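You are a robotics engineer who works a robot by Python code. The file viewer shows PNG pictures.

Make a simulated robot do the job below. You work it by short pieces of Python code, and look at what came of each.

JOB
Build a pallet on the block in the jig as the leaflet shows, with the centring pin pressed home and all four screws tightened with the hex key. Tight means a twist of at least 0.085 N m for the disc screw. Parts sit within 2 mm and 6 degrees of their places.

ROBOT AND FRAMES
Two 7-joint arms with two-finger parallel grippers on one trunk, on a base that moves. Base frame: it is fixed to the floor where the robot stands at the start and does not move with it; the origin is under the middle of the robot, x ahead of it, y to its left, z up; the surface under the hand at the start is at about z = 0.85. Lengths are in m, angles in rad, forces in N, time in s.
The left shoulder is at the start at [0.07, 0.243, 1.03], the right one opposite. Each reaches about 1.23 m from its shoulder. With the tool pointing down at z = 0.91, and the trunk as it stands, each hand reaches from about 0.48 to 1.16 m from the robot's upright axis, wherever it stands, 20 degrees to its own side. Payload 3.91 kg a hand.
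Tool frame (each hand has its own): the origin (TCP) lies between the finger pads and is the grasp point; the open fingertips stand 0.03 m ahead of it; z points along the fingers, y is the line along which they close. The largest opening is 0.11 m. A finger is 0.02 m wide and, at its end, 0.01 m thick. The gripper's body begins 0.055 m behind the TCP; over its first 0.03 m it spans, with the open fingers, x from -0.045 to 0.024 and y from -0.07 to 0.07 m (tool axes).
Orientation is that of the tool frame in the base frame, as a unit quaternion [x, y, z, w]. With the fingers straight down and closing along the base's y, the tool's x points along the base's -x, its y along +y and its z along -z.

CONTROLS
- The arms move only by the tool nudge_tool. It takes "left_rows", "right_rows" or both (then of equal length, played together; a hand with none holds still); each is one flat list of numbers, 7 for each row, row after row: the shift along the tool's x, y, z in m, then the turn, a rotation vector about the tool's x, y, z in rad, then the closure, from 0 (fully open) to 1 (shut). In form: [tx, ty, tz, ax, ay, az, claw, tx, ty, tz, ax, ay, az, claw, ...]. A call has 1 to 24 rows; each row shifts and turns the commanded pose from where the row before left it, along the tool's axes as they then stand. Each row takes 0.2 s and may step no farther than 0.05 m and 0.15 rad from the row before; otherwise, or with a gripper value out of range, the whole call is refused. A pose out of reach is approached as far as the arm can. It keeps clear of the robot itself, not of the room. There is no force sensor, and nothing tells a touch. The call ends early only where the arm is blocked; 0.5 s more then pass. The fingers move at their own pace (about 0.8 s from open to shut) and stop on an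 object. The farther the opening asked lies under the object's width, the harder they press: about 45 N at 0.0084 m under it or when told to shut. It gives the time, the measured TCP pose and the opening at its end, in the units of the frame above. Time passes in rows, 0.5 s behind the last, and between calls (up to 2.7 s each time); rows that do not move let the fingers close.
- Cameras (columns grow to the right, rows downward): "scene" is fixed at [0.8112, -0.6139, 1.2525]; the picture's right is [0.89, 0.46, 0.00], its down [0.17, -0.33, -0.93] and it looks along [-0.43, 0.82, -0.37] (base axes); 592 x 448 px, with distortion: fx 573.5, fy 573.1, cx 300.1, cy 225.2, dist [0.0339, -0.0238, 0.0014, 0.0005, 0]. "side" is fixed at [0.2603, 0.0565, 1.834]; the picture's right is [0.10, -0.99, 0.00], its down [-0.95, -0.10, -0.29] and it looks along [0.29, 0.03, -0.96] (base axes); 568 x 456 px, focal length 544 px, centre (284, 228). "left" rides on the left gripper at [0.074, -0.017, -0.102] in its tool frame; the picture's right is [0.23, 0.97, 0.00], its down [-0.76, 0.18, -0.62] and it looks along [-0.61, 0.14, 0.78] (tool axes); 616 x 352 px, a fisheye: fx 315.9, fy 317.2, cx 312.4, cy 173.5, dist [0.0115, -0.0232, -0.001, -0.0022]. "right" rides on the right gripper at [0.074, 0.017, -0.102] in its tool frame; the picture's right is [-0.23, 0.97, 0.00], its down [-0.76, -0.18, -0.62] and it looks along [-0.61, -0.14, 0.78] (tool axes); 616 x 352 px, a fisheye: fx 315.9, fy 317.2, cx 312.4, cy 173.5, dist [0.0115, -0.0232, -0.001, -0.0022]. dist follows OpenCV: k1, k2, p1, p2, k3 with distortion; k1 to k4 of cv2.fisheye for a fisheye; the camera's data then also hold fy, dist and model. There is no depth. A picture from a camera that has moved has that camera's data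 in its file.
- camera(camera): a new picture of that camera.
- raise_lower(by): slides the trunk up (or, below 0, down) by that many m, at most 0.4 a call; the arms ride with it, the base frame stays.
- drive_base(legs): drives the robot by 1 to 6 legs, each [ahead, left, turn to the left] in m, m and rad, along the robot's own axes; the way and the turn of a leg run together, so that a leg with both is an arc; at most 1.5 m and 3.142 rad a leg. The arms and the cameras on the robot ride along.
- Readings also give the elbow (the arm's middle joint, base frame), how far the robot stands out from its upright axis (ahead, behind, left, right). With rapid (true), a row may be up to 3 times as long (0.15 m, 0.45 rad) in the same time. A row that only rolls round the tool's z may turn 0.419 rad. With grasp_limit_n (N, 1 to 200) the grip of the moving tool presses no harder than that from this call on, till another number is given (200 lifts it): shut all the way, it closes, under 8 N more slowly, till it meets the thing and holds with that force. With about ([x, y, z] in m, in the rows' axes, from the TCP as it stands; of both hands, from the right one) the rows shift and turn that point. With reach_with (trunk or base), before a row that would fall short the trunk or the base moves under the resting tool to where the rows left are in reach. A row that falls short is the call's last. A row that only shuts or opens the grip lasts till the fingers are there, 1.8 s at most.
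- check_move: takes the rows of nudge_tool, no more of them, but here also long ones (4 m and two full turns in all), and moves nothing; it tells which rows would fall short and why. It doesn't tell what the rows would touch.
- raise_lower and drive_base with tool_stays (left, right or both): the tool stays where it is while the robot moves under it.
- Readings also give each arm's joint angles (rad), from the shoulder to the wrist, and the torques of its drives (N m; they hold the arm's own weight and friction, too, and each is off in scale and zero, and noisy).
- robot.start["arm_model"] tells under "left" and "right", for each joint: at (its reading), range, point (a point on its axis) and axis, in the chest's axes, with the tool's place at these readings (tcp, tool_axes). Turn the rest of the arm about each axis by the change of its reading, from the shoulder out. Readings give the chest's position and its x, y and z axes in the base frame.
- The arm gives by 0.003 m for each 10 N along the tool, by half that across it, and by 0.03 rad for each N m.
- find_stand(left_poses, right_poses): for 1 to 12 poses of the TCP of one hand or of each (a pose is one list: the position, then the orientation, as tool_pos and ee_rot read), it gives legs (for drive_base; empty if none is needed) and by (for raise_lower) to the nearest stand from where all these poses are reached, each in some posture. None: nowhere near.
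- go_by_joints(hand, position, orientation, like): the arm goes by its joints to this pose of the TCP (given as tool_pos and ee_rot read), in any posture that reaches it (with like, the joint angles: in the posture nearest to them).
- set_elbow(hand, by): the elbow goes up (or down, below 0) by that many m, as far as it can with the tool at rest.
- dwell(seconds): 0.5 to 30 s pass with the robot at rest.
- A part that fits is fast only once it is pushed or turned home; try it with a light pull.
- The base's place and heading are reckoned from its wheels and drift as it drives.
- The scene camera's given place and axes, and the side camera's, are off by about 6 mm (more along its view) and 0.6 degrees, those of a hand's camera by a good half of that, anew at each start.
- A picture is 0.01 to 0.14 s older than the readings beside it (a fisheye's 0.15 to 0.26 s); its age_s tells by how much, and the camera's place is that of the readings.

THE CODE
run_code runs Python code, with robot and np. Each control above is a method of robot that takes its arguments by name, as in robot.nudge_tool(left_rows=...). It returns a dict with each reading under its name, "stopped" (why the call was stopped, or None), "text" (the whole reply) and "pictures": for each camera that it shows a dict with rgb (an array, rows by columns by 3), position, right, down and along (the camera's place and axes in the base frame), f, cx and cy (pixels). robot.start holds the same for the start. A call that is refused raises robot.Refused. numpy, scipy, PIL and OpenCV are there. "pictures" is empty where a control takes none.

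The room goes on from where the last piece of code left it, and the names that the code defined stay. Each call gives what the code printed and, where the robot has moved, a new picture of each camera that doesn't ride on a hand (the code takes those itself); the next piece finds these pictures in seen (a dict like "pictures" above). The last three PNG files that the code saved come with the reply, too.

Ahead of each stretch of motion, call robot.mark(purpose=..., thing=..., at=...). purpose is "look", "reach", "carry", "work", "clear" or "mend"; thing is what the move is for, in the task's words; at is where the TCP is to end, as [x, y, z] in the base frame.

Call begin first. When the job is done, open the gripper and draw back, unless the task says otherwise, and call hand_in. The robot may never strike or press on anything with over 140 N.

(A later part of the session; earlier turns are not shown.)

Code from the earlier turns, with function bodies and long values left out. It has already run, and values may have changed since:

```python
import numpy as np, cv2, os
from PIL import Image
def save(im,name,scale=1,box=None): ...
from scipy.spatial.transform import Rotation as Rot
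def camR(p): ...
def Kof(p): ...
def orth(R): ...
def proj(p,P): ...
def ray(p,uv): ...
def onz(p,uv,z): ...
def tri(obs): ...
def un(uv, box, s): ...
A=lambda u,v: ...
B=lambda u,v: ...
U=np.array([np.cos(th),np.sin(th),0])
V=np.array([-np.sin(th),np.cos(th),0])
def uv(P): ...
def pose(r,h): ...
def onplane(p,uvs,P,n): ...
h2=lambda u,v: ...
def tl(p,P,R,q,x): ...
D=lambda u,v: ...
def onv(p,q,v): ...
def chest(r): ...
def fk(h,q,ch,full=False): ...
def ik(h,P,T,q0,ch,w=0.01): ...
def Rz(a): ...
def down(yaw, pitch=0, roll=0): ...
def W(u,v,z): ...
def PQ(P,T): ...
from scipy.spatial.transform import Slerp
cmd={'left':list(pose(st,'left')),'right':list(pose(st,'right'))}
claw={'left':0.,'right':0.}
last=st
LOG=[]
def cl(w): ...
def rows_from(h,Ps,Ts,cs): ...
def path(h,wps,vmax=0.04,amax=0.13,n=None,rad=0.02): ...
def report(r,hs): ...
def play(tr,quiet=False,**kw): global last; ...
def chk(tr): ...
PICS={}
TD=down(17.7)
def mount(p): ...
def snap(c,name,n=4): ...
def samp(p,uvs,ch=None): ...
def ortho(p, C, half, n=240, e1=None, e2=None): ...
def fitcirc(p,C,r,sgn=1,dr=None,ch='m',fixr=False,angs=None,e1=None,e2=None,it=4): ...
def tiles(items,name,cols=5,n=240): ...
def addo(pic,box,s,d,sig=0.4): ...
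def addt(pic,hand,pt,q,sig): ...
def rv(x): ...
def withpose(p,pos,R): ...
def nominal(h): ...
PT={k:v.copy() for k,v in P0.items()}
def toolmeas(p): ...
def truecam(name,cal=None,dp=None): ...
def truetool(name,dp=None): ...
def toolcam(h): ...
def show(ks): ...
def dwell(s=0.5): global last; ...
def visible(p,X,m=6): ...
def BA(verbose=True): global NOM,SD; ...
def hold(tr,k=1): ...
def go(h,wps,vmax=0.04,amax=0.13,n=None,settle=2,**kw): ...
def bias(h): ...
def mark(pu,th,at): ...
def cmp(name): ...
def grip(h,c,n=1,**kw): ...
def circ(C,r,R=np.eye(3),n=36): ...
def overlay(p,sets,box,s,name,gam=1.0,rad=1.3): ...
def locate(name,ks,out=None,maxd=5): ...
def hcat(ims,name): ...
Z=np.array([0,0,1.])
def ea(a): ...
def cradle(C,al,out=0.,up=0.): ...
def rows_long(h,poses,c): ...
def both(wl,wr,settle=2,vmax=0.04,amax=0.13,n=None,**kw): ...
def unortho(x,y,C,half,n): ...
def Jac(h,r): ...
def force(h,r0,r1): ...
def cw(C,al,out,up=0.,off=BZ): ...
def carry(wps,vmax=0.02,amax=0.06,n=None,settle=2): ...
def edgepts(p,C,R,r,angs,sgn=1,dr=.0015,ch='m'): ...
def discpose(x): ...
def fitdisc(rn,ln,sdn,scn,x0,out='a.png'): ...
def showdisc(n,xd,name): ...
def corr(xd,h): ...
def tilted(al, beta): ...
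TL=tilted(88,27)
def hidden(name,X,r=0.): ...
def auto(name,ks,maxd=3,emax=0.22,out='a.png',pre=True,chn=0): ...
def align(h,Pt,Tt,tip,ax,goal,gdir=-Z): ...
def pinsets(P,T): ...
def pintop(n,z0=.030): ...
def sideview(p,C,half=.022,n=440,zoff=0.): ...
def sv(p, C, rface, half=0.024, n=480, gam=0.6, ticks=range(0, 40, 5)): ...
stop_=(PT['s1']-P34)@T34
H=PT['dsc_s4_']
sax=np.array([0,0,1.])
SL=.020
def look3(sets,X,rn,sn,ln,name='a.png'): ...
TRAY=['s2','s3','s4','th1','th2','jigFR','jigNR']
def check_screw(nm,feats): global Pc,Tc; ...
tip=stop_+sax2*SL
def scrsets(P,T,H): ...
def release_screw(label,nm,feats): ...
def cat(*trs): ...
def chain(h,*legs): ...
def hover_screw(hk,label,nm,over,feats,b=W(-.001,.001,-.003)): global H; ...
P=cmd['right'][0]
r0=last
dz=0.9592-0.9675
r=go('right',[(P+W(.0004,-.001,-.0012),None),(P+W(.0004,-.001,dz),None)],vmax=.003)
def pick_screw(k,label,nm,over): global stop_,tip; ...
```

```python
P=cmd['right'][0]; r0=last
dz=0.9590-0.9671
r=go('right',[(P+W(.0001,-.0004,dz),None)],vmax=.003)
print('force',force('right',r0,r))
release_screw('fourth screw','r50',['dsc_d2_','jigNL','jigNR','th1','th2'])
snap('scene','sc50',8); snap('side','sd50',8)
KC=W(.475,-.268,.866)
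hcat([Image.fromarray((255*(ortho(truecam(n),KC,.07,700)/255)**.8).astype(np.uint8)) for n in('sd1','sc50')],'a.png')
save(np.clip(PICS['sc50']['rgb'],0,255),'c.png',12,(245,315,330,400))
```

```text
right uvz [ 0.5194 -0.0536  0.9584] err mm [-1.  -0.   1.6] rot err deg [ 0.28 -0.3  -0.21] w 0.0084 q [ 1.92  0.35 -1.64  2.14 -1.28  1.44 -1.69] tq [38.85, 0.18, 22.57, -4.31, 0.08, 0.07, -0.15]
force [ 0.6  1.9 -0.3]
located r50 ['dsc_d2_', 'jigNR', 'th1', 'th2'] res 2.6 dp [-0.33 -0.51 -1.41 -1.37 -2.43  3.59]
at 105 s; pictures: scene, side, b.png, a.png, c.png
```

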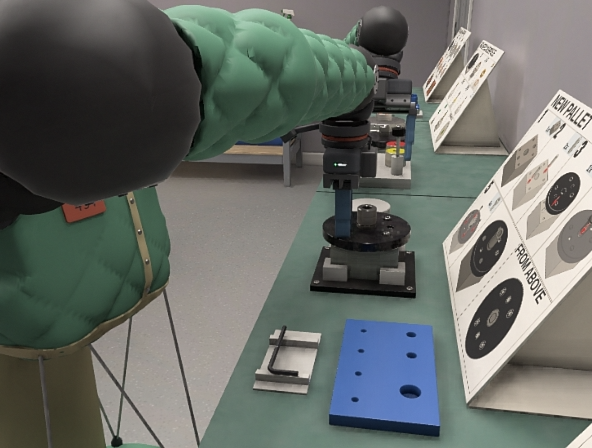

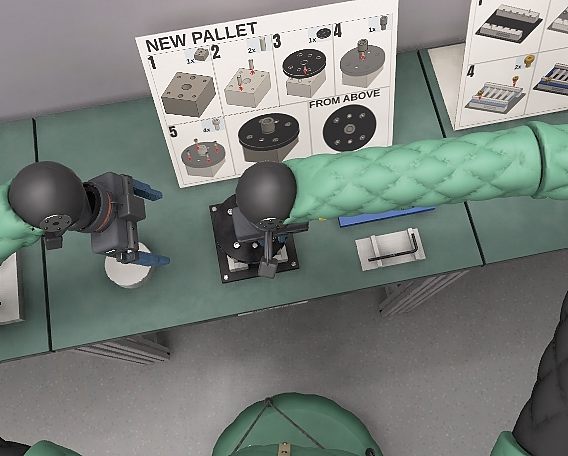

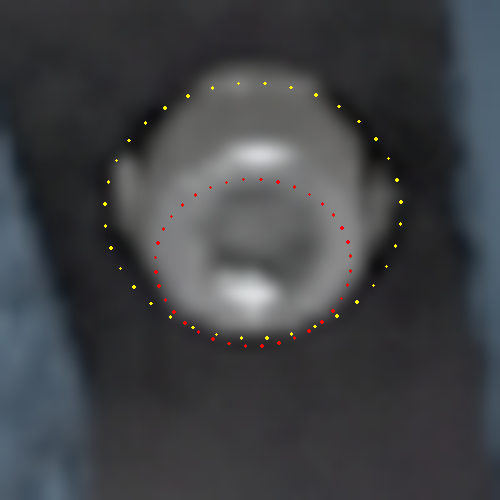

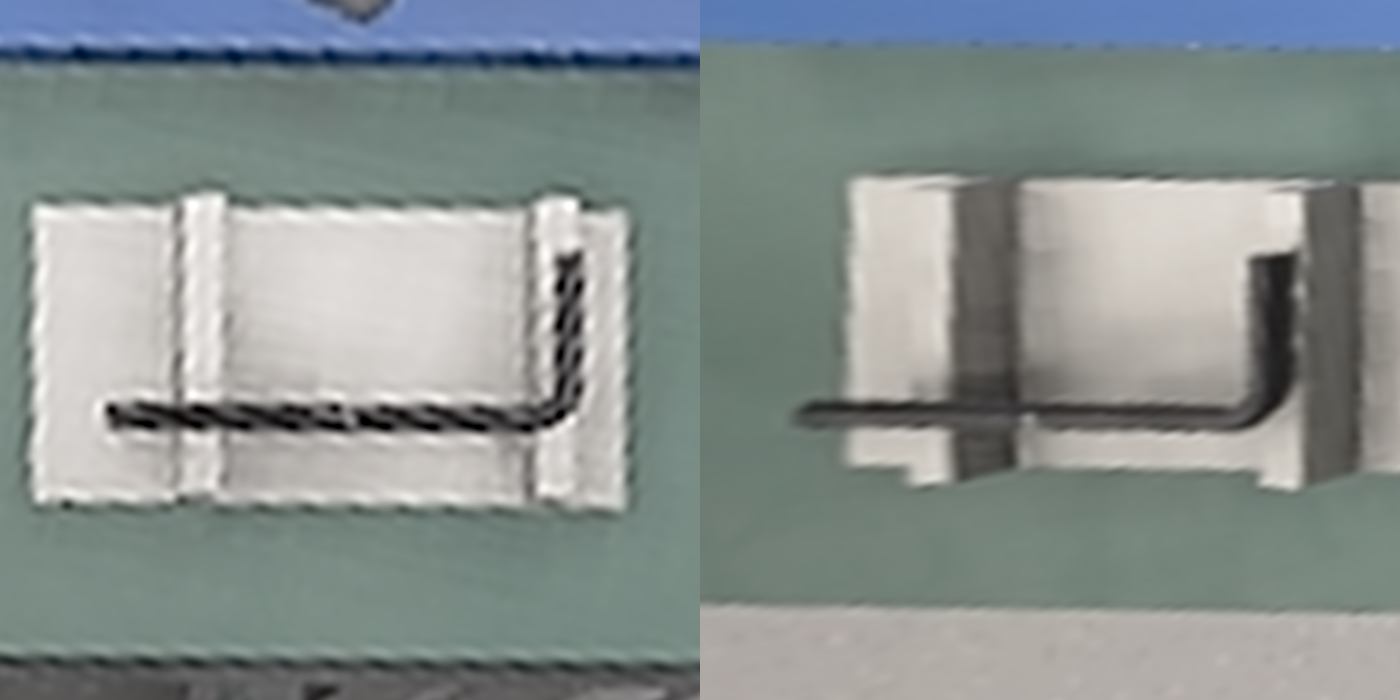

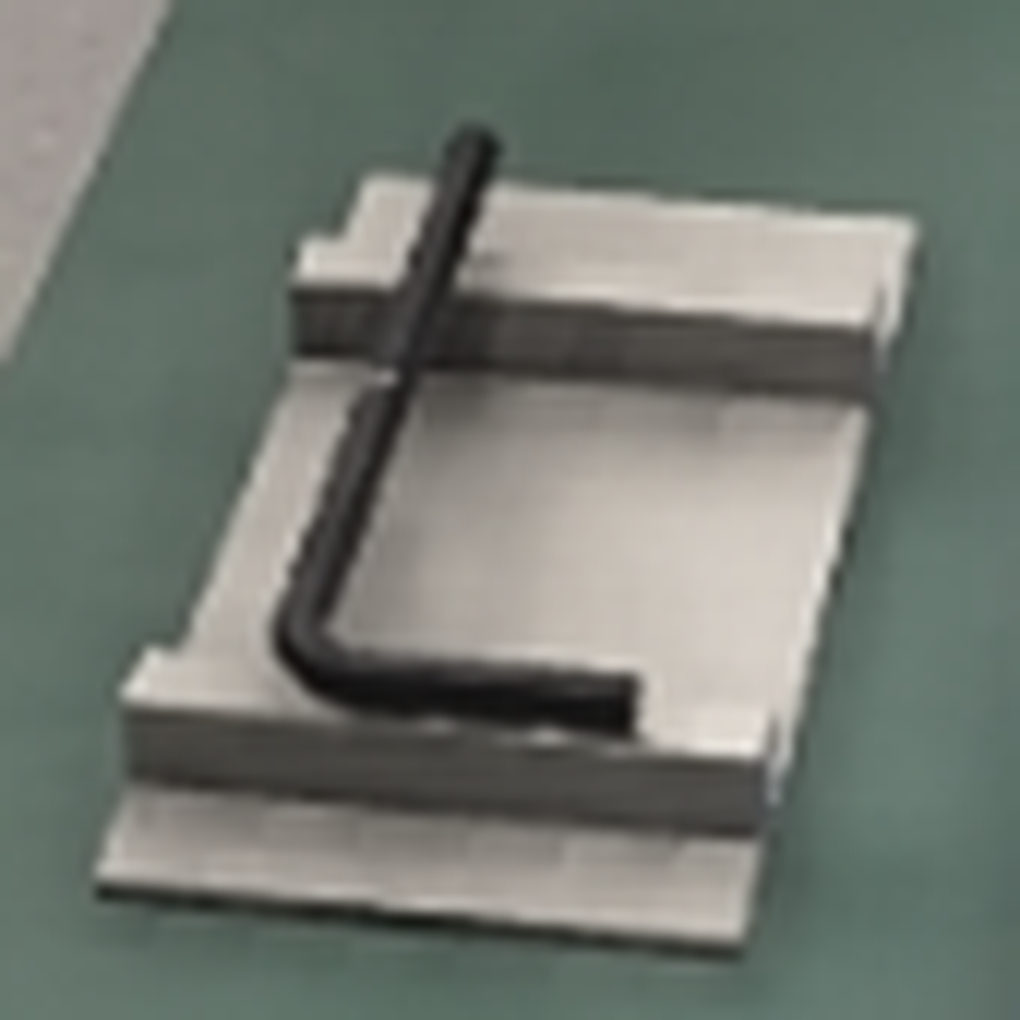

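```python
KT=W(.4622,-.2195,.865); KB=W(.4616,-.3118,.865); kdir=(KT-KB)/np.linalg.norm(KT-KB)
alk=np.degrees(np.arctan2(kdir@V,kdir@U)); print(alk)
GK=KB+kdir*.054; GK[2]=.887; TK=tilted(alk,0)
def recv(PA,TA,back=0.,ov=.030):
    """right pose that takes the key (bend 0.054 behind the left's axis)"""
    z=TA[:,0]; y=-TA[:,2]; x=np.cross(y,z); 
    if x@U>0: x,y=-x,-y
    T=np.stack([x,y,z],1); bend=PA+TA@np.array([-.054,0,.022]); return bend+z*(ov-.03-back),T
for beta,PA in((65,W(.49,-.20,1.04)),(60,W(.50,-.24,1.03)),(70,W(.52,-.20,1.04))):
    TA=tilted(90,beta); WAIT=(W(.50,-.41,1.10),recv(PA,TA)[1])
    L=[(GK+.05*Z,TK),(GK,TK),(GK+.06*Z,TK),(PA,TA),(PA,TA)]; Rr_=[WAIT,WAIT,WAIT,recv(PA,TA,.06),recv(PA,TA)]
    print(robot.check_move(left_rows=rows_long('left',[tuple(cmd['left'])]+L,.8),right_rows=rows_long('right',[(cmd['right'][0]+.05*Z,cmd['right'][1])]+Rr_,.8))['text'])
    for h,S_ in(('left',L),('right',Rr_)):
        q=np.array(last[h+'_joint angles'])
        for s in S_[1:]:
            q,e1,e2=ik(h,*s,q,chest(last)); F=fk(h,q,chest(last),True); print('  ',h,np.round(q,2),round(e1,4),'elbow',uv(F[2][3])[0].round(2),'wrist',uv(F[2][5])[0].round(2))
```

```text
89.62755164149422
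every row is in reach
   left [ 1.82  0.33 -1.71  2.12  1.75 -1.4   0.49] 0.0 elbow [0.67 0.19 1.16] wrist [ 0.46 -0.26  1.08]
   left [ 1.88  0.34 -1.65  2.1   1.84 -1.45  0.47] 0.0 elbow [0.66 0.2  1.19] wrist [ 0.46 -0.26  1.14]
   left [ 1.53  0.81 -1.3   2.43  1.23 -0.71  0.57] 0.0 elbow [0.63 0.44 1.02] wrist [ 0.49 -0.03  1.12]
   left [ 1.53  0.81 -1.3   2.43  1.22 -0.71  0.57] 0.0 elbow [0.63 0.44 1.02] wrist [ 0.49 -0.03  1.12]
   right [ 1.86  1.08 -1.43  2.03 -0.93  1.57 -2.4 ] 0.0 elbow [ 0.11 -0.77  1.12] wrist [ 0.5  -0.49  1.27]
   right [ 1.86  1.08 -1.43  2.03 -0.93  1.57 -2.4 ] 0.0 elbow [ 0.11 -0.77  1.12] wrist [ 0.5  -0.49  1.27]
   right [ 1.94  0.89 -1.41  2.11 -0.9   1.45 -2.14] 0.0 elbow [ 0.2  -0.73  1.17] wrist [ 0.49 -0.35  1.31]
   right [ 1.89  0.87 -1.45  2.18 -0.97  1.36 -2.1 ] 0.0 elbow [ 0.21 -0.73  1.15] wrist [ 0.49 -0.32  1.25]
every row is in reach
   left [ 1.82  0.33 -1.71  2.12  1.75 -1.4   0.49] 0.0 elbow [0.67 0.19 1.16] wrist [ 0.46 -0.26  1.08]
   left [ 1.88  0.34 -1.65  2.1   1.84 -1.45  0.47] 0.0 elbow [0.66 0.2  1.19] wrist [ 0.46 -0.26  1.14]
   left [ 1.57  0.72 -1.35  2.35  1.25 -0.78  0.55] 0.0 elbow [0.65 0.39 1.04] wrist [ 0.5  -0.08  1.13]
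   left [ 1.57  0.72 -1.35  2.35  1.25 -0.78  0.55] 0.0 elbow [0.65 0.39 1.04] wrist [ 0.5  -0.08  1.12]
   right [ 1.83  1.1  -1.41  2.02 -0.88  1.52 -2.42] 0.0 elbow [ 0.11 -0.77  1.11] wrist [ 0.5  -0.51  1.26]
   right [ 1.83  1.1  -1.41  2.02 -0.88  1.52 -2.42] 0.0 elbow [ 0.11 -0.77  1.11] wrist [ 0.5  -0.51  1.26]
   right [ 1.87  0.98 -1.4   2.08 -0.87  1.43 -2.25] 0.0 elbow [ 0.16 -0.75  1.14] wrist [ 0.5  -0.41  1.28]
   right [ 1.82  0.96 -1.44  2.15 -0.95  1.35 -2.22] 0.0 elbow [ 0.18 -0.75  1.12] wrist [ 0.5  -0.38  1.23]
every row is in reach
   left [ 1.82  0.33 -1.71  2.12  1.75 -1.4   0.49] 0.0 elbow [0.67 0.19 1.16] wrist [ 0.46 -0.26  1.08]
   left [ 1.88  0.34 -1.65  2.1   1.84 -1.45  0.47] 0.0 elbow [0.66 0.2  1.19] wrist [ 0.46 -0.26  1.14]
   left [ 1.48  0.84 -1.29  2.39  1.21 -0.61  0.5 ] 0.0 elbow [0.62 0.46 1.  ] wrist [ 0.52 -0.02  1.11]
   left [ 1.48  0.84 -1.29  2.39  1.21 -0.61  0.5 ] 0.0 elbow [0.62 0.46 1.  ] wrist [ 0.52 -0.02  1.1 ]
   right [ 1.89  1.06 -1.45  2.04 -0.98  1.61 -2.37] 0.0 elbow [ 0.12 -0.77  1.13] wrist [ 0.5  -0.47  1.28]
   right [ 1.89  1.06 -1.45  2.04 -0.98  1.61 -2.37] 0.0 elbow [ 0.12 -0.77  1.13] wrist [ 0.5  -0.48  1.28]
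   right [ 1.96  0.81 -1.44  2.05 -0.94  1.51 -2.13] 0.0 elbow [ 0.23 -0.71  1.19] wrist [ 0.52 -0.32  1.32]
   right [ 1.91  0.8  -1.48  2.11 -1.01  1.43 -2.1 ] 0.0 elbow [ 0.24 -0.71  1.17] wrist [ 0.52 -0.3   1.26]
at 105 s; pictures: scene, side
```

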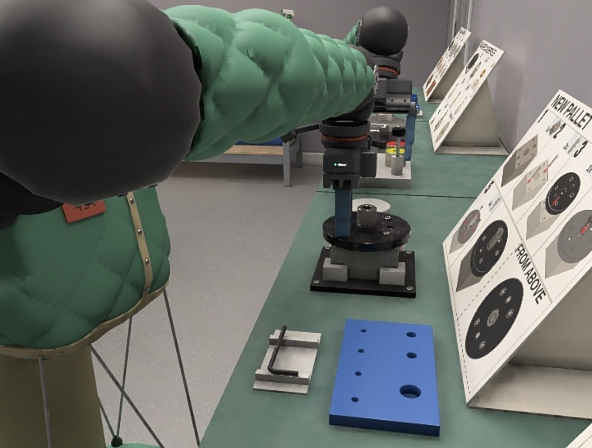

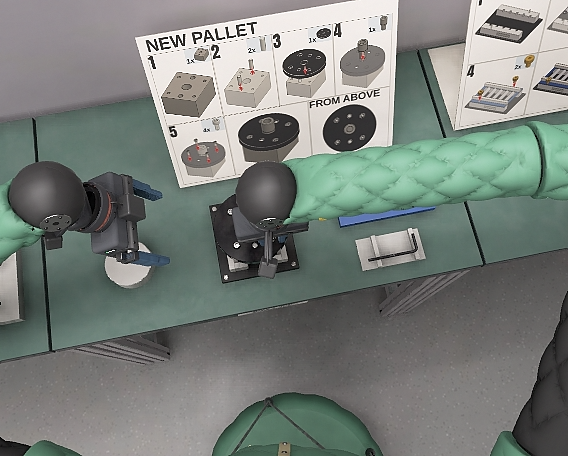

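```python
ps=truecam('scene0')
for v in(.42,.5,.6): print(v,onv(ps,[(398,126),(398,170),(347,178),(410,180)],v).round(3).tolist())
print(uv(onz(truecam('side0'),[(15,243),(20,320)],.87)))
print('neighbour leaflet',uv(onz(ps,[(432,152),(429,121)],.852)))
seen_=None
for r_,c in LOG:
    k=(tuple(np.round(c['left'][0],2)))
    if k!=seen_: print('L tcp',uv(np.array(r_['left_tool_pos']))[0].round(2),'elbow',uv(np.array(r_['left_elbow']))[0].round(2)); seen_=k
print('now R elbow',uv(np.array(last['right_elbow'])),'L',uv(np.array(last['left_elbow'])))
for beta,PA in((45,W(.48,-.24,1.05)),(50,W(.48,-.22,1.08)),(55,W(.47,-.22,1.10))):
    TA=tilted(90,beta); q=np.array(last['left_joint angles'])
    for s in[(GK+.05*Z,TK),(GK,TK),(PA,TA)]:
        q,e1,e2=ik('left',*s,q,chest(last)); F=fk('left',q,chest(last),True)
    print(beta,np.round(q,2),'elbow',uv(F[2][3])[0].round(2),'wrist',uv(F[2][5])[0].round(2))
```

```text
0.42 [[0.596, 0.42, 0.987], [0.601, 0.42, 0.889], [0.488, 0.42, 0.866], [0.629, 0.42, 0.866]]
0.5 [[0.597, 0.5, 0.97], [0.602, 0.5, 0.866], [0.482, 0.5, 0.842], [0.631, 0.5, 0.842]]
0.6 [[0.598, 0.6, 0.949], [0.604, 0.6, 0.837], [0.474, 0.6, 0.811], [0.635, 0.6, 0.811]]
[[0.626  0.4081 0.87  ]
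 [0.4822 0.4085 0.87  ]]
neighbour leaflet [[0.6937 0.7329 0.852 ]
 [0.7056 1.1542 0.852 ]]
L tcp [0.73 0.12 1.17] elbow [0.56 0.54 1.14]
L tcp [0.54 0.29 0.95] elbow [0.26 0.74 1.02]
L tcp [0.54 0.28 0.9 ] elbow [0.25 0.74 1.03]
L tcp [0.54 0.28 0.94] elbow [0.26 0.74 1.03]
L tcp [0.59 0.04 0.95] elbow [0.54 0.57 1.07]
L tcp [0.59 0.04 0.95] elbow [0.54 0.57 1.07]
L tcp [0.59 0.04 0.93] elbow [0.54 0.57 1.06]
L tcp [0.59 0.05 0.93] elbow [0.54 0.58 1.06]
L tcp [0.56 0.13 1.02] elbow [0.41 0.68 1.06]
now R elbow [[ 0.4167 -0.5408  1.2082]] L [[0.4078 0.6801 1.07  ]]
45 [ 1.81  0.65 -1.45  2.3   1.52 -0.93  0.53] elbow [0.65 0.36 1.14] wrist [ 0.48 -0.11  1.18]
50 [ 1.81  0.71 -1.41  2.33  1.53 -0.88  0.52] elbow [0.64 0.4  1.14] wrist [ 0.48 -0.07  1.2 ]
55 [ 1.79  0.72 -1.36  2.36  1.48 -0.84  0.57] elbow [0.64 0.4  1.13] wrist [ 0.47 -0.06  1.21]
at 105 s; pictures: none, as the robot has not moved
```

```python
PA=W(.47,-.22,1.09); TA=tilted(90,55); TB=recv(PA,TA)[1]; WAIT=W(.48,-.395,1.15)
Pr,Tr=cmd['right']; Pl,Tl=cmd['left']
sl=Slerp([0,1],Rot.from_matrix([Tl,TK])); sr=Slerp([0,1],Rot.from_matrix([Tr,TB]))
wl=[(W(.50,-.03,1.03),sl(.45).as_matrix(),cl(.06)),(W(.466,-.225,.98),sl(.92).as_matrix(),cl(.03)),(GK+.03*Z,TK,cl(.025))]
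wr=[(Pr+.03*Z,Tr,None),(W(.51,-.12,1.03),sr(.2).as_matrix(),None),(WAIT,TB,cl(.025))]
N=len(path('left',wl)[0])
tl_=path('left',wl,n=N); tr_=path('right',wr,n=N-1)
tl_=cat(tuple(np.array([x]*2) for x in(Pl,Tl,claw['left'])),tl_); tr_=hold({'r':tr_},3)['r']
print('min gap',np.linalg.norm(tl_[0]-tr_[0],axis=1).min())
mark('reach','hex key',GK)
r=play(hold({'left':tl_,'right':tr_},2))
print(uv(np.array(r['left_elbow'])),uv(np.array(r['right_elbow'])))
snap('left','l51'); snap('right','r51'); snap('scene','sc51')
def keypts(T_,B_,S_,n=30): return np.vstack([np.linspace(T_,B_,n),np.linspace(B_,S_,n//3)])
KS=KB+.0325*U
overlay(truecam('l51'),[keypts(KT,KB,KS)],(200,0,440,250),5,'a.png',.8)
```

```text
min gap 0.19754803131844398
left uvz [ 0.4609 -0.2583  0.9186] err mm [-1.1 -0.5  1.6] rot err deg [ 0.12 -0.23 -0.08] w 0.0247 q [ 1.87  0.34 -1.67  2.14  1.8  -1.42  0.5 ] tq [40.32, 0.7, 19.1, -3.53, -0.47, -0.38, 0.48]
right uvz [ 0.4796 -0.3951  1.1503] err mm [-0.4 -0.1  0.3] rot err deg [ 0.45 -0.08 -0.39] w 0.0242 q [ 1.84  1.1  -1.3   2.05 -0.77  1.52 -2.34] tq [28.95, -4.2, 22.48, -3.48, 0.61, -0.12, -0.17]
[[0.6604 0.198  1.1787]] [[ 0.1045 -0.7775  1.114 ]]
at 109 s; pictures: scene, side, a.png
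```

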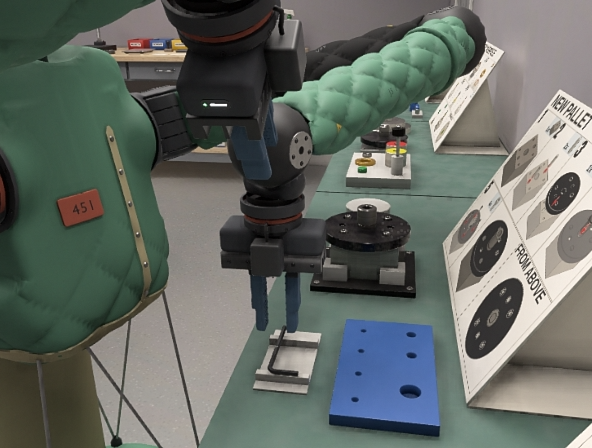

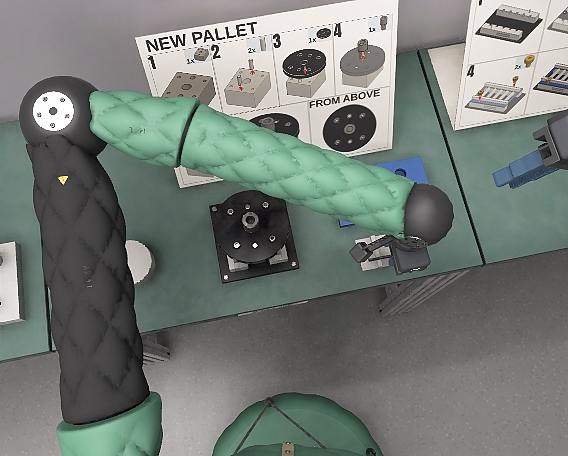

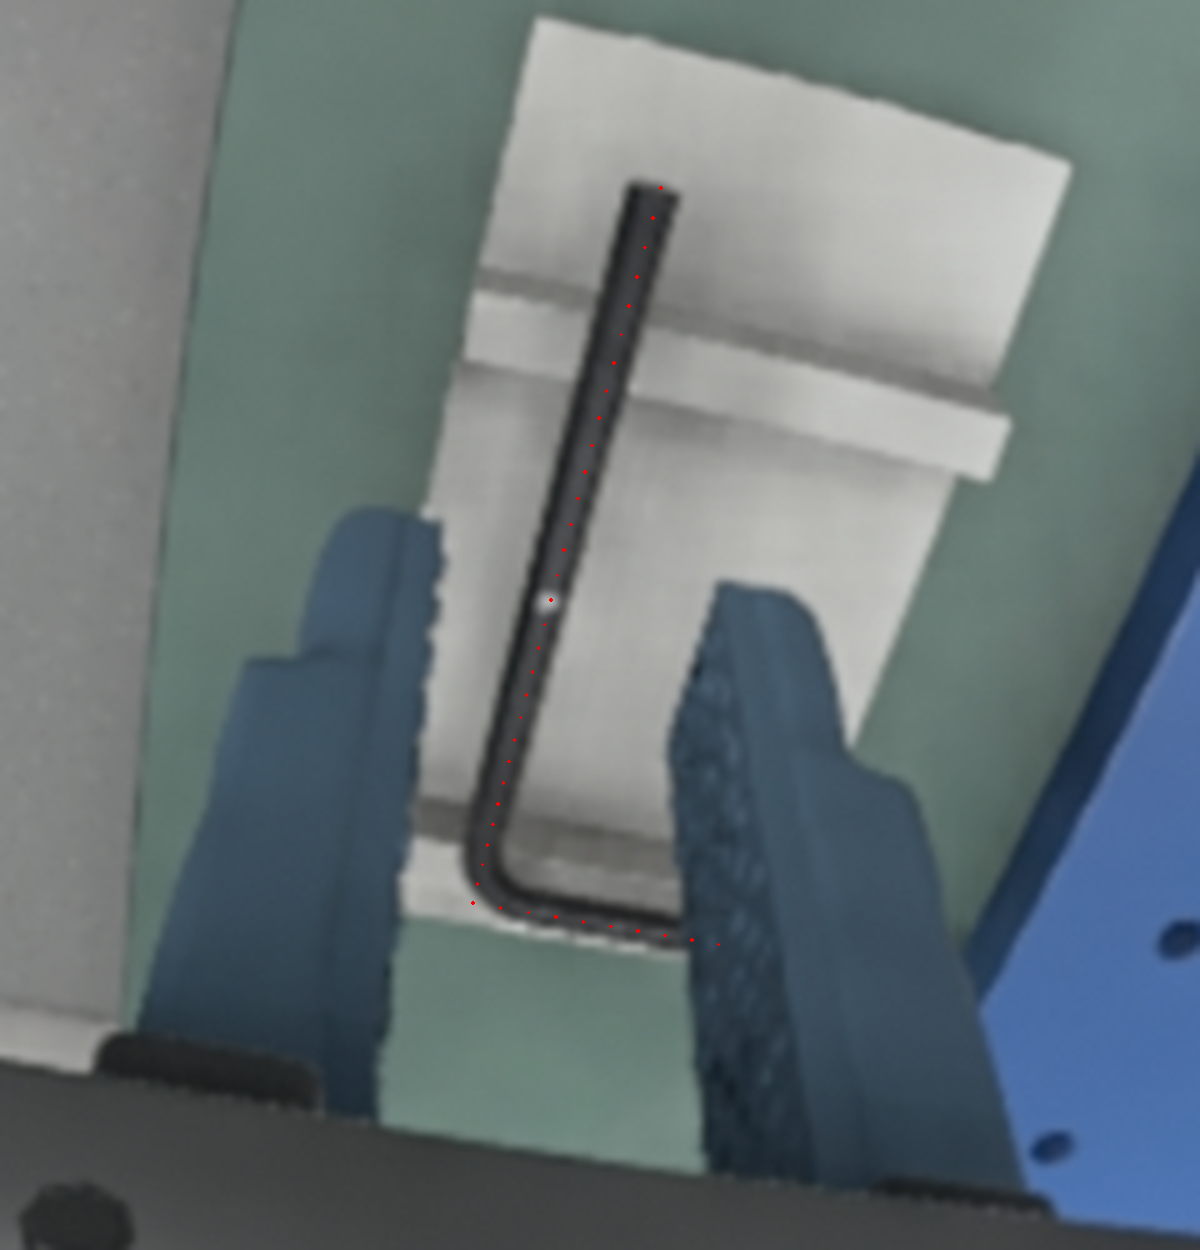

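```python
r=go('left',[(GK+W(.0006,.0005,-.0012),TK,cl(.016))],vmax=.015,settle=0,quiet=True)
r=grip('left',1.,n=3,grasp_limit_n=35)
snap('left','l52'); snap('scene','sc52')
KPICK=[x.copy() for x in cmd['left']]
P52,T52=truetool('l52'); kA=[(X-P52)@T52 for X in(KT,KB,KS)]; print(np.array(kA)*1e3)
hcat([overlay(truecam('l52'),[keypts(KT,KB,KS)],(240,20,400,260),4,None,.8),overlay(truecam('sc52'),[keypts(KT,KB,KS)],(245,305,330,400),10,None,.8)],'a.png')
```

```text
left uvz [ 0.4625 -0.2583  0.8861] err mm [-0.1 -1.   0.3] rot err deg [-0.   -0.   -0.08] w 0.0045 q [ 1.84  0.34 -1.71  2.15  1.75 -1.4   0.51] tq [40.06, 1.61, 18.84, -2.38, -0.47, -0.36, 0.51]
[[ 38.6978  -0.4145  22.075 ]
 [-53.6041  -0.2951  22.1093]
 [-53.3508  32.2039  22.1643]]
at 111 s; pictures: scene, side, a.png
```

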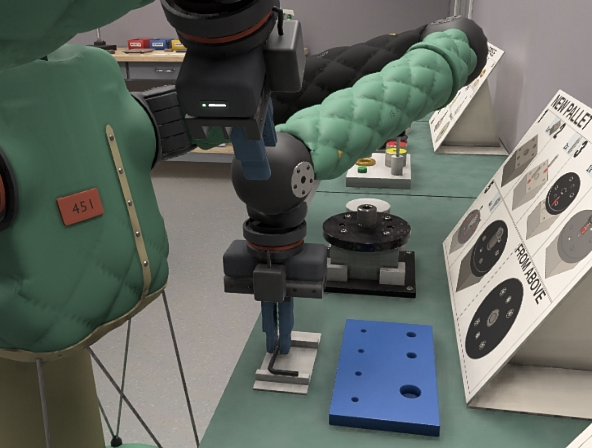

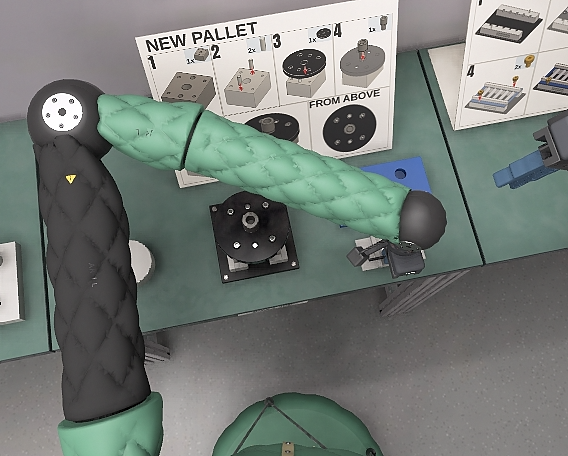

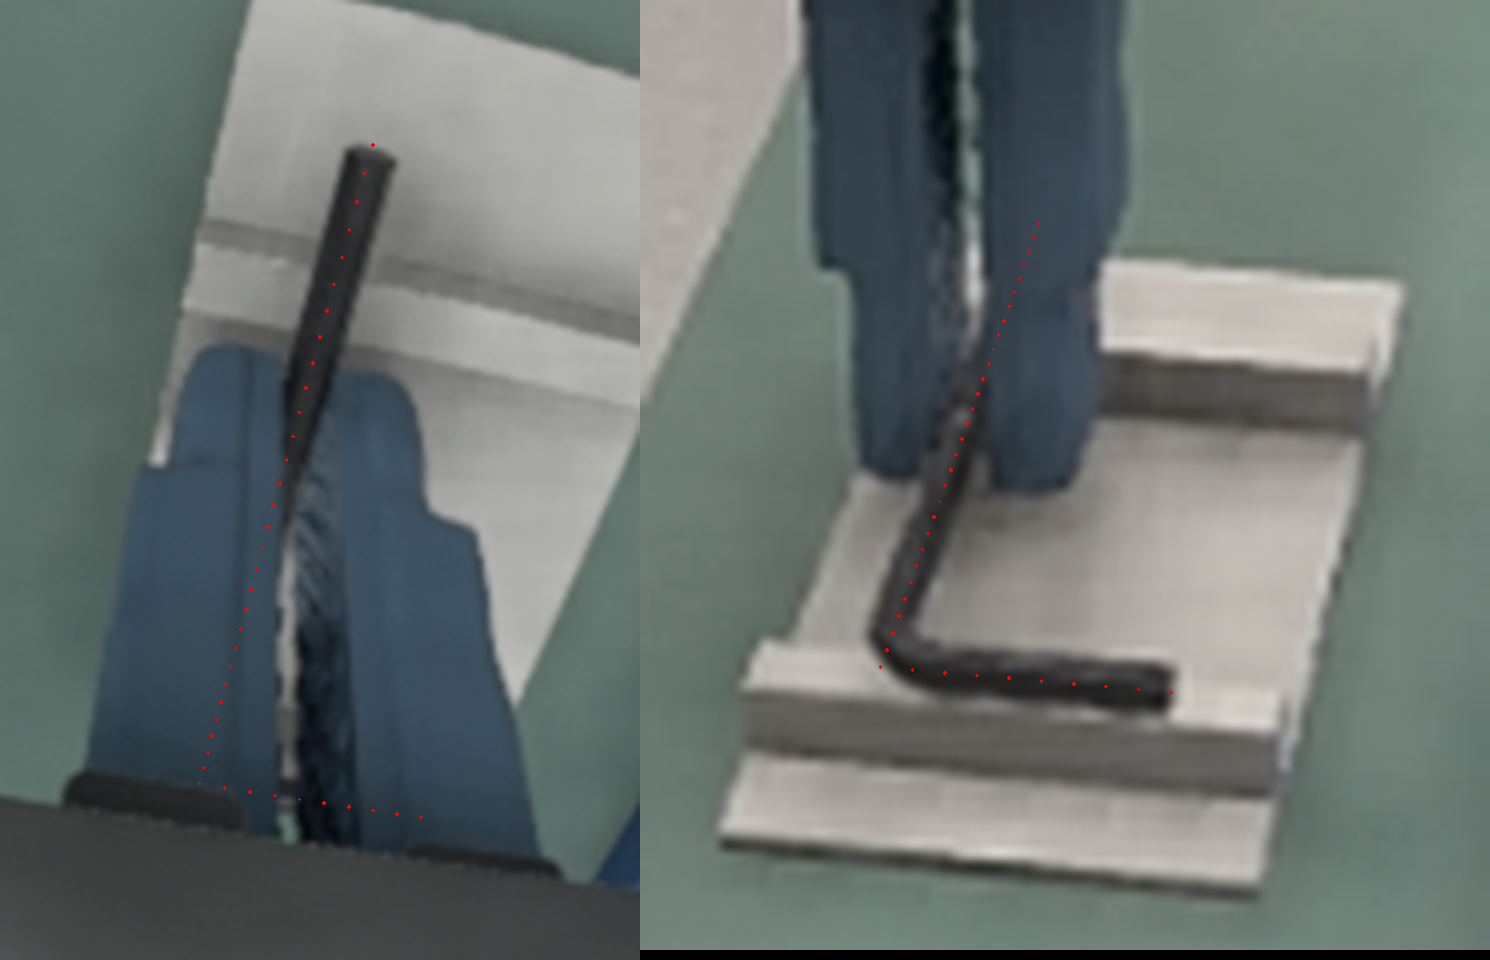

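```python
Pl,Tl=cmd['left']; sl=Slerp([0,1],Rot.from_matrix([Tl,TA]))
wl=[(Pl+.03*Z,Tl,None),(W(.466,-.235,1.0),sl(.55).as_matrix(),None),(PA,TA,None)]
tl_=path('left',wl,vmax=.035); N=len(tl_[0])
pre=recv(PA,TA,.045)
tr_=path('right',[(pre[0],pre[1],cl(.022))],vmax=.035); k=N+1-len(tr_[0])
tr_=cat(tuple(np.array([x]*k) for x in(cmd['right'][0],cmd['right'][1],claw['right'])),tr_); tl_=hold({'l':tl_},1)['l']
mark('carry','hex key',PA)
r=play(hold({'left':tl_,'right':tr_},2))
print(uv(np.array(r['left_elbow'])),uv(np.array(r['right_elbow'])))
snap('left','l53'); snap('right','r53'); snap('scene','sc53'); snap('side','sd53')
P53,T53=truetool('l53'); kA[0][1]=0; kA[1][1]=0; kA[2][1]=.0325
KW=[P53+T53@x for x in kA]
PB,TB_=truetool('r53'); print('key in right tool',np.array([(X-PB)@TB_ for X in KW])*1e3)
def crop(n,X,hw,hh,s,sets,gam=.7):
    p=truecam(n); q=proj(p,X)[0].round().astype(int); return overlay(p,sets,(q[0]-hw,q[1]-hh,q[0]+hw,q[1]+hh),s,None,gam,1.2)
mid=(KW[0]+KW[1])/2
hcat([crop('r53',KW[1],60,80,6,[keypts(*KW)]),crop('l53',P53+.02*T53[:,2],70,120,4,[keypts(*KW)])],'a.png')
hcat([crop('sc53',mid,60,70,6,[keypts(*KW)]),crop('sd53',mid,50,50,8,[keypts(*KW)])],'b.png')
```

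```text
left uvz [ 0.4686 -0.2187  1.0914] err mm [-1.4  1.3  1.4] rot err deg [0.04 0.   0.09] w 0.0045 q [ 1.78  0.73 -1.35  2.39  1.46 -0.84  0.6 ] tq [34.98, -3.92, 17.11, -4.8, -0.7, 0.33, 0.51]
right uvz [ 0.4688 -0.2974  1.1597] err mm [-1.2 -2.6  1.2] rot err deg [ 0.45 -0.08 -0.39] w 0.0219 q [ 1.87  0.99 -1.29  2.13 -0.79  1.4  -2.17] tq [29.87, -4.98, 20.87, -5.19, 0.47, -0.41, -0.1]
[[0.6391 0.406  1.1319]] [[ 0.1553 -0.7573  1.1401]]
key in right tool [[  1.1287   2.3386 140.2902]
 [  0.5368   2.7914  47.9913]
 [-31.9607   2.9194  48.4536]]
at 114 s; pictures: scene, side, a.png, b.png
```

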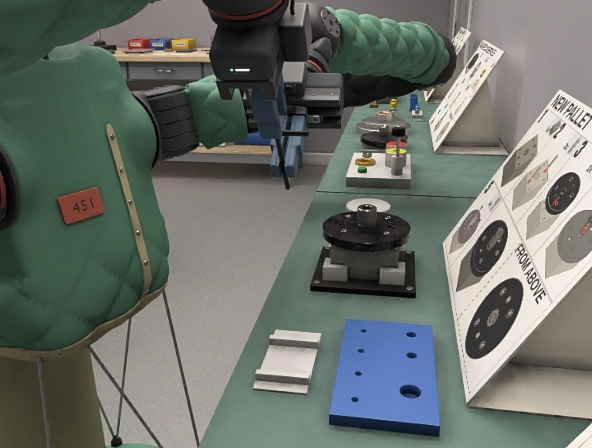

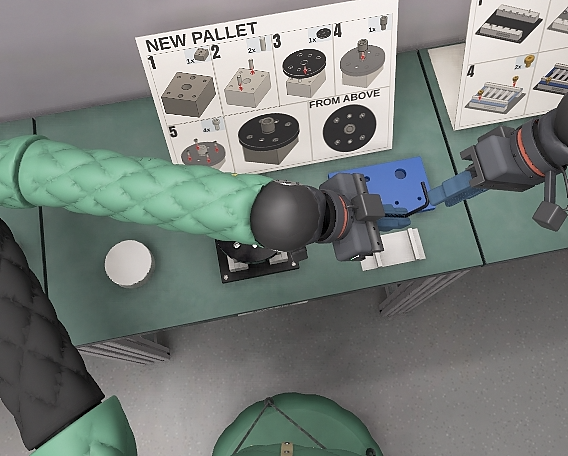

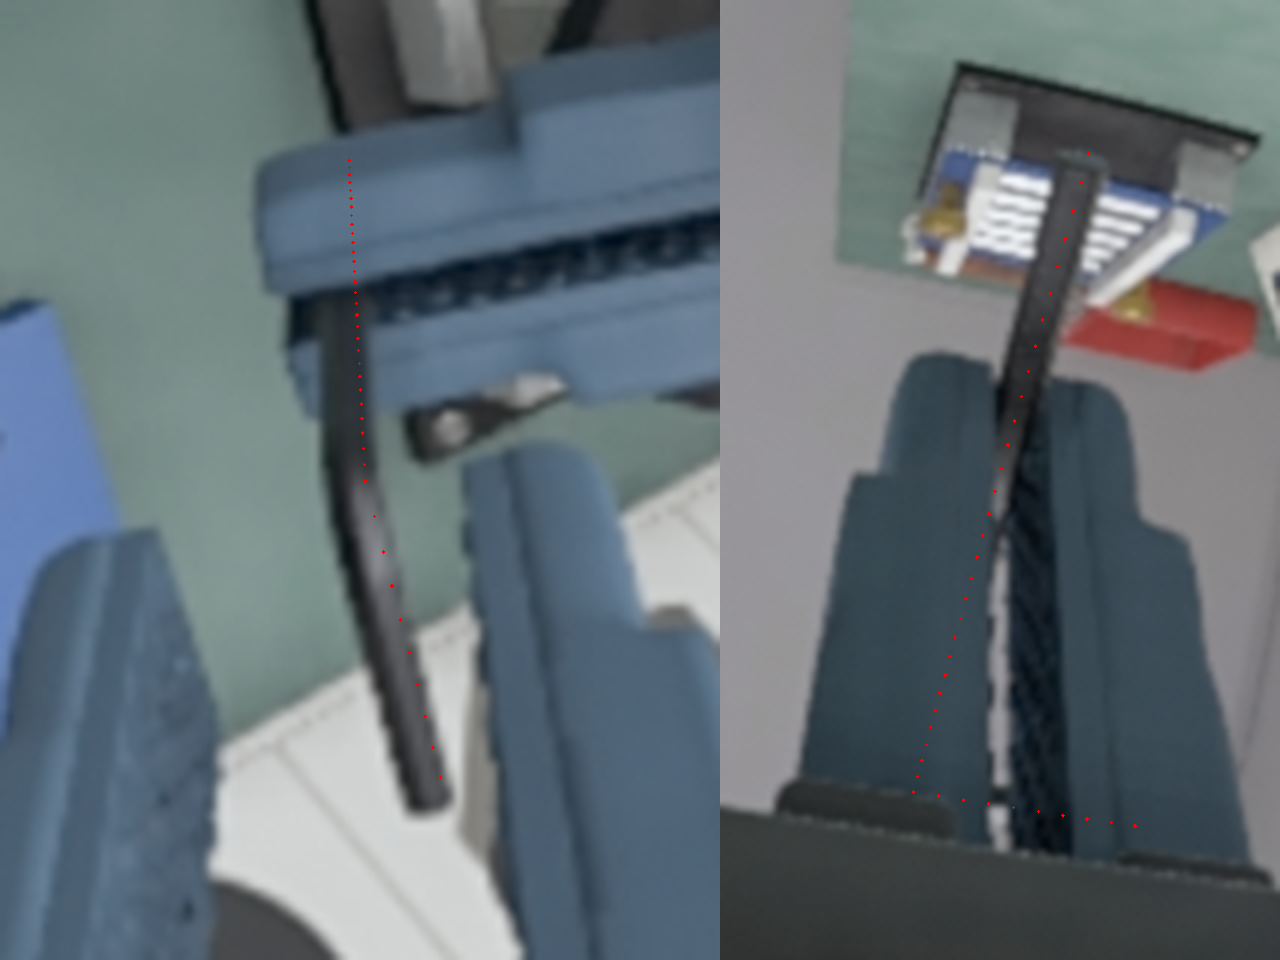

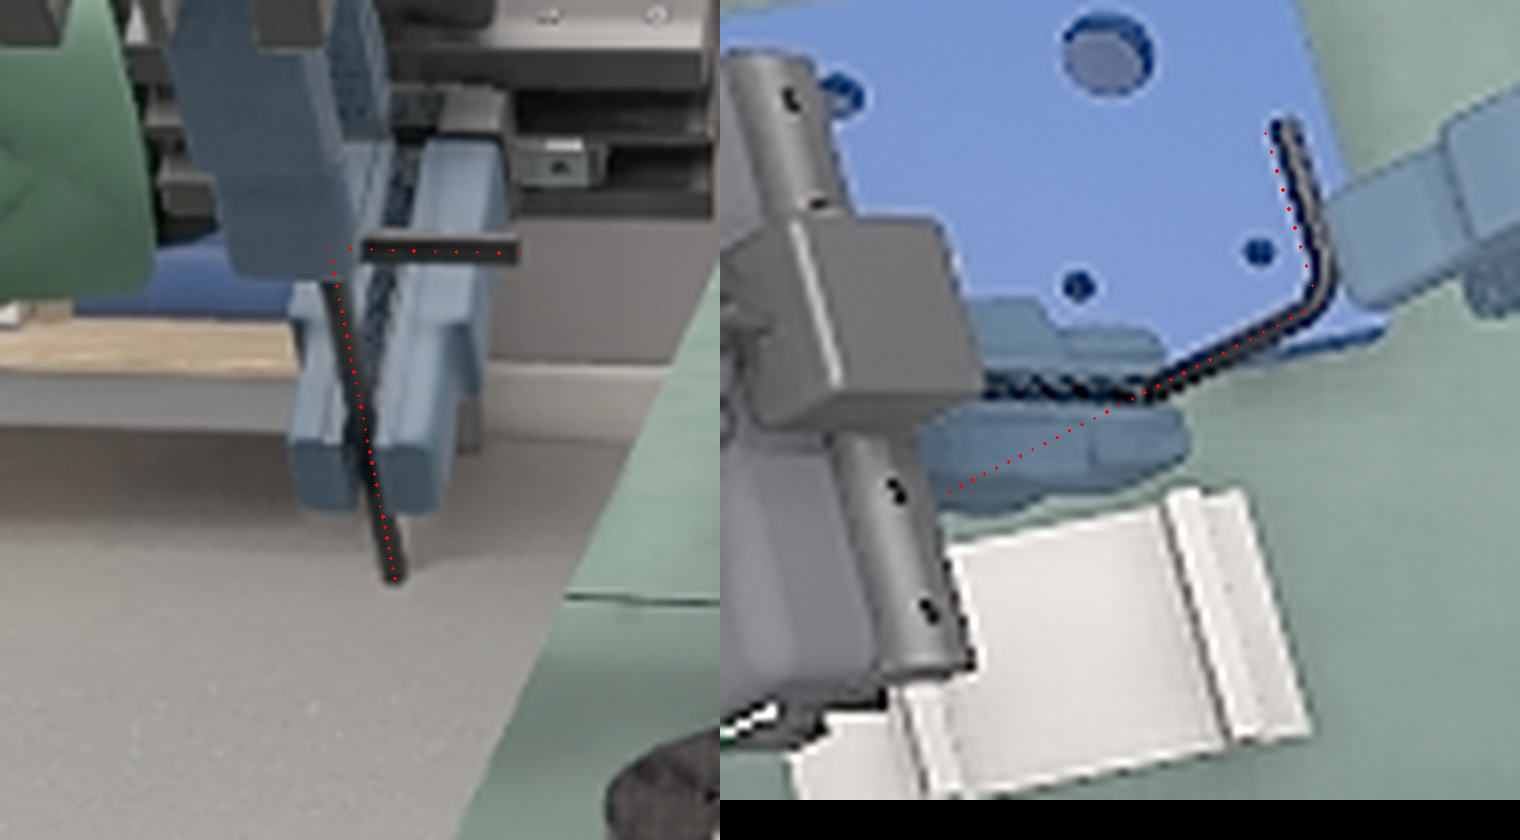

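```python
Pr,Tr=cmd['right']
dT=rv(np.array([0.003,0.005,0]))
mark('reach','hex key',PB+TB_@np.array([0,0,.051]))
r=go('right',[(Pr+Tr@np.array([.0005,.0014,.051]),Tr@dT,cl(.016))],vmax=.014)
snap('left','l54'); snap('right','r54'); snap('scene','sc54'); snap('side','sd54')
P54,T54=truetool('l54'); KW=[P54+T54@x for x in kA]
PB,TB_=truetool('r54'); print('key in right tool',np.array([(X-PB)@TB_ for X in KW])*1e3)
ideal=[PB+TB_@np.array(x) for x in([0,0,.0893],[0,0,-.003],[-.0325,0,-.003])]
mid=(KW[0]+KW[1])/2
hcat([crop('r54',PB+.02*TB_[:,2],50,80,6,[keypts(*KW),keypts(*ideal)]),crop('sc54',mid,50,70,7,[keypts(*KW),keypts(*ideal)])],'a.png')
```

```text
right uvz [ 0.4697 -0.2655  1.1191] err mm [ 0.2 -1.1  1.6] rot err deg [ 0.22 -0.1  -0.1 ] w 0.0161 q [ 1.84  0.96 -1.33  2.19 -0.84  1.32 -2.14] tq [30.92, -3.93, 20.83, -4.91, 0.49, -0.29, -0.11]
key in right tool [[  0.5583   0.7272  89.6173]
 [  0.6532   0.6973  -2.6845]
 [-31.847    0.7544  -2.4646]]
at 116 s; pictures: scene, side, a.png
```

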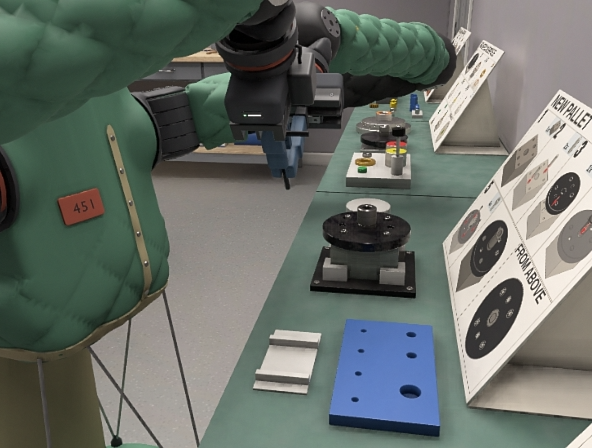

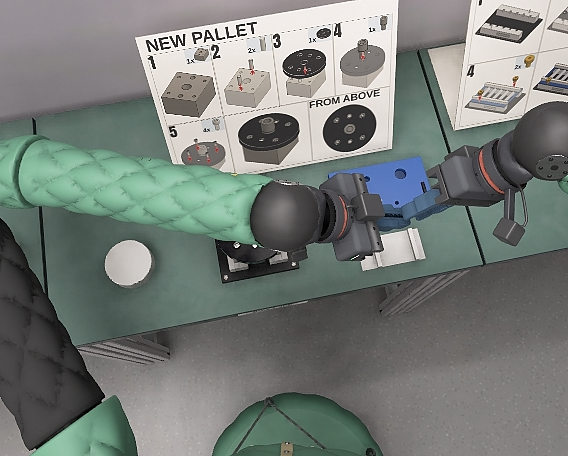

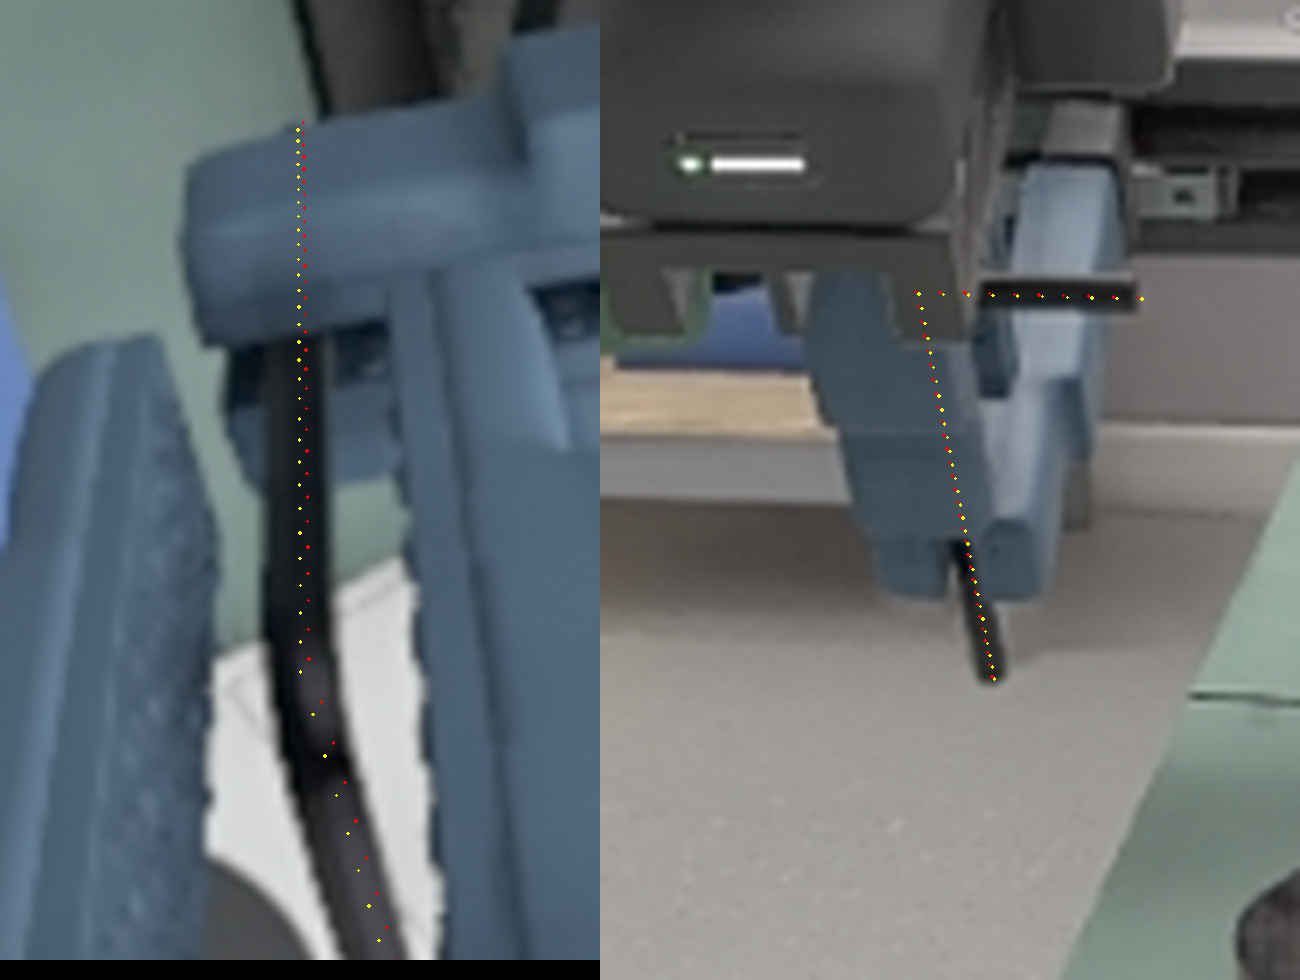

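```python
HAND={h:[x.copy() for x in cmd[h]] for h in('left','right')}
r=grip('right',1.,n=3,grasp_limit_n=200)
snap('right','r55')
mark('clear','hex key',cmd['left'][0]-.04*TA[:,2])
r=grip('left',cl(.025),n=2)
snap('right','r56'); snap('scene','sc56')
PB,TB_=truetool('r56'); ideal=[PB+TB_@np.array(x) for x in([0,0,.0893],[0,0,-.003],[-.0325,0,-.003])]
hcat([crop('r56',PB+.02*TB_[:,2],50,80,6,[keypts(*ideal)]),crop('sc56',(ideal[0]+ideal[1])/2,50,70,7,[keypts(*ideal)])],'a.png')
print(last['right_width'])
PL=W(.557,.19,1.02)
TS=down(17.7+60); scr=PT['dsc_s2_']+.004*Z
print(robot.check_move(left_rows=rows_long('left',[(cmd['left'][0]-.04*TA[:,2],TA)]+[(PL,TL)]*5,.8),right_rows=rows_long('right',[tuple(cmd['right']),(PT['dsc_s4_']+.1*Z,TS)]+[(PT['dsc_s4_']+.093*Z,down(77.7-a)) for a in(80,160,240,320)],1.))['text'])
```

```text
right uvz [ 0.4693 -0.2652  1.1195] err mm [-0.2 -0.8  2. ] rot err deg [ 0.24 -0.21 -0.14] w 0.0044 q [ 1.84  0.96 -1.33  2.19 -0.84  1.33 -2.13] tq [31.62, -4.47, 21.7, -4.87, 0.63, -0.4, -0.1]
left uvz [ 0.4685 -0.2188  1.091 ] err mm [-1.5  1.2  1. ] rot err deg [0.35 0.09 0.17] w 0.0254 q [ 1.79  0.73 -1.35  2.39  1.46 -0.85  0.59] tq [34.25, -3.52, 17.47, -4.64, -0.8, 0.44, 0.56]
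0.0044
every row is in reach
at 118 s; pictures: scene, side, a.png
```

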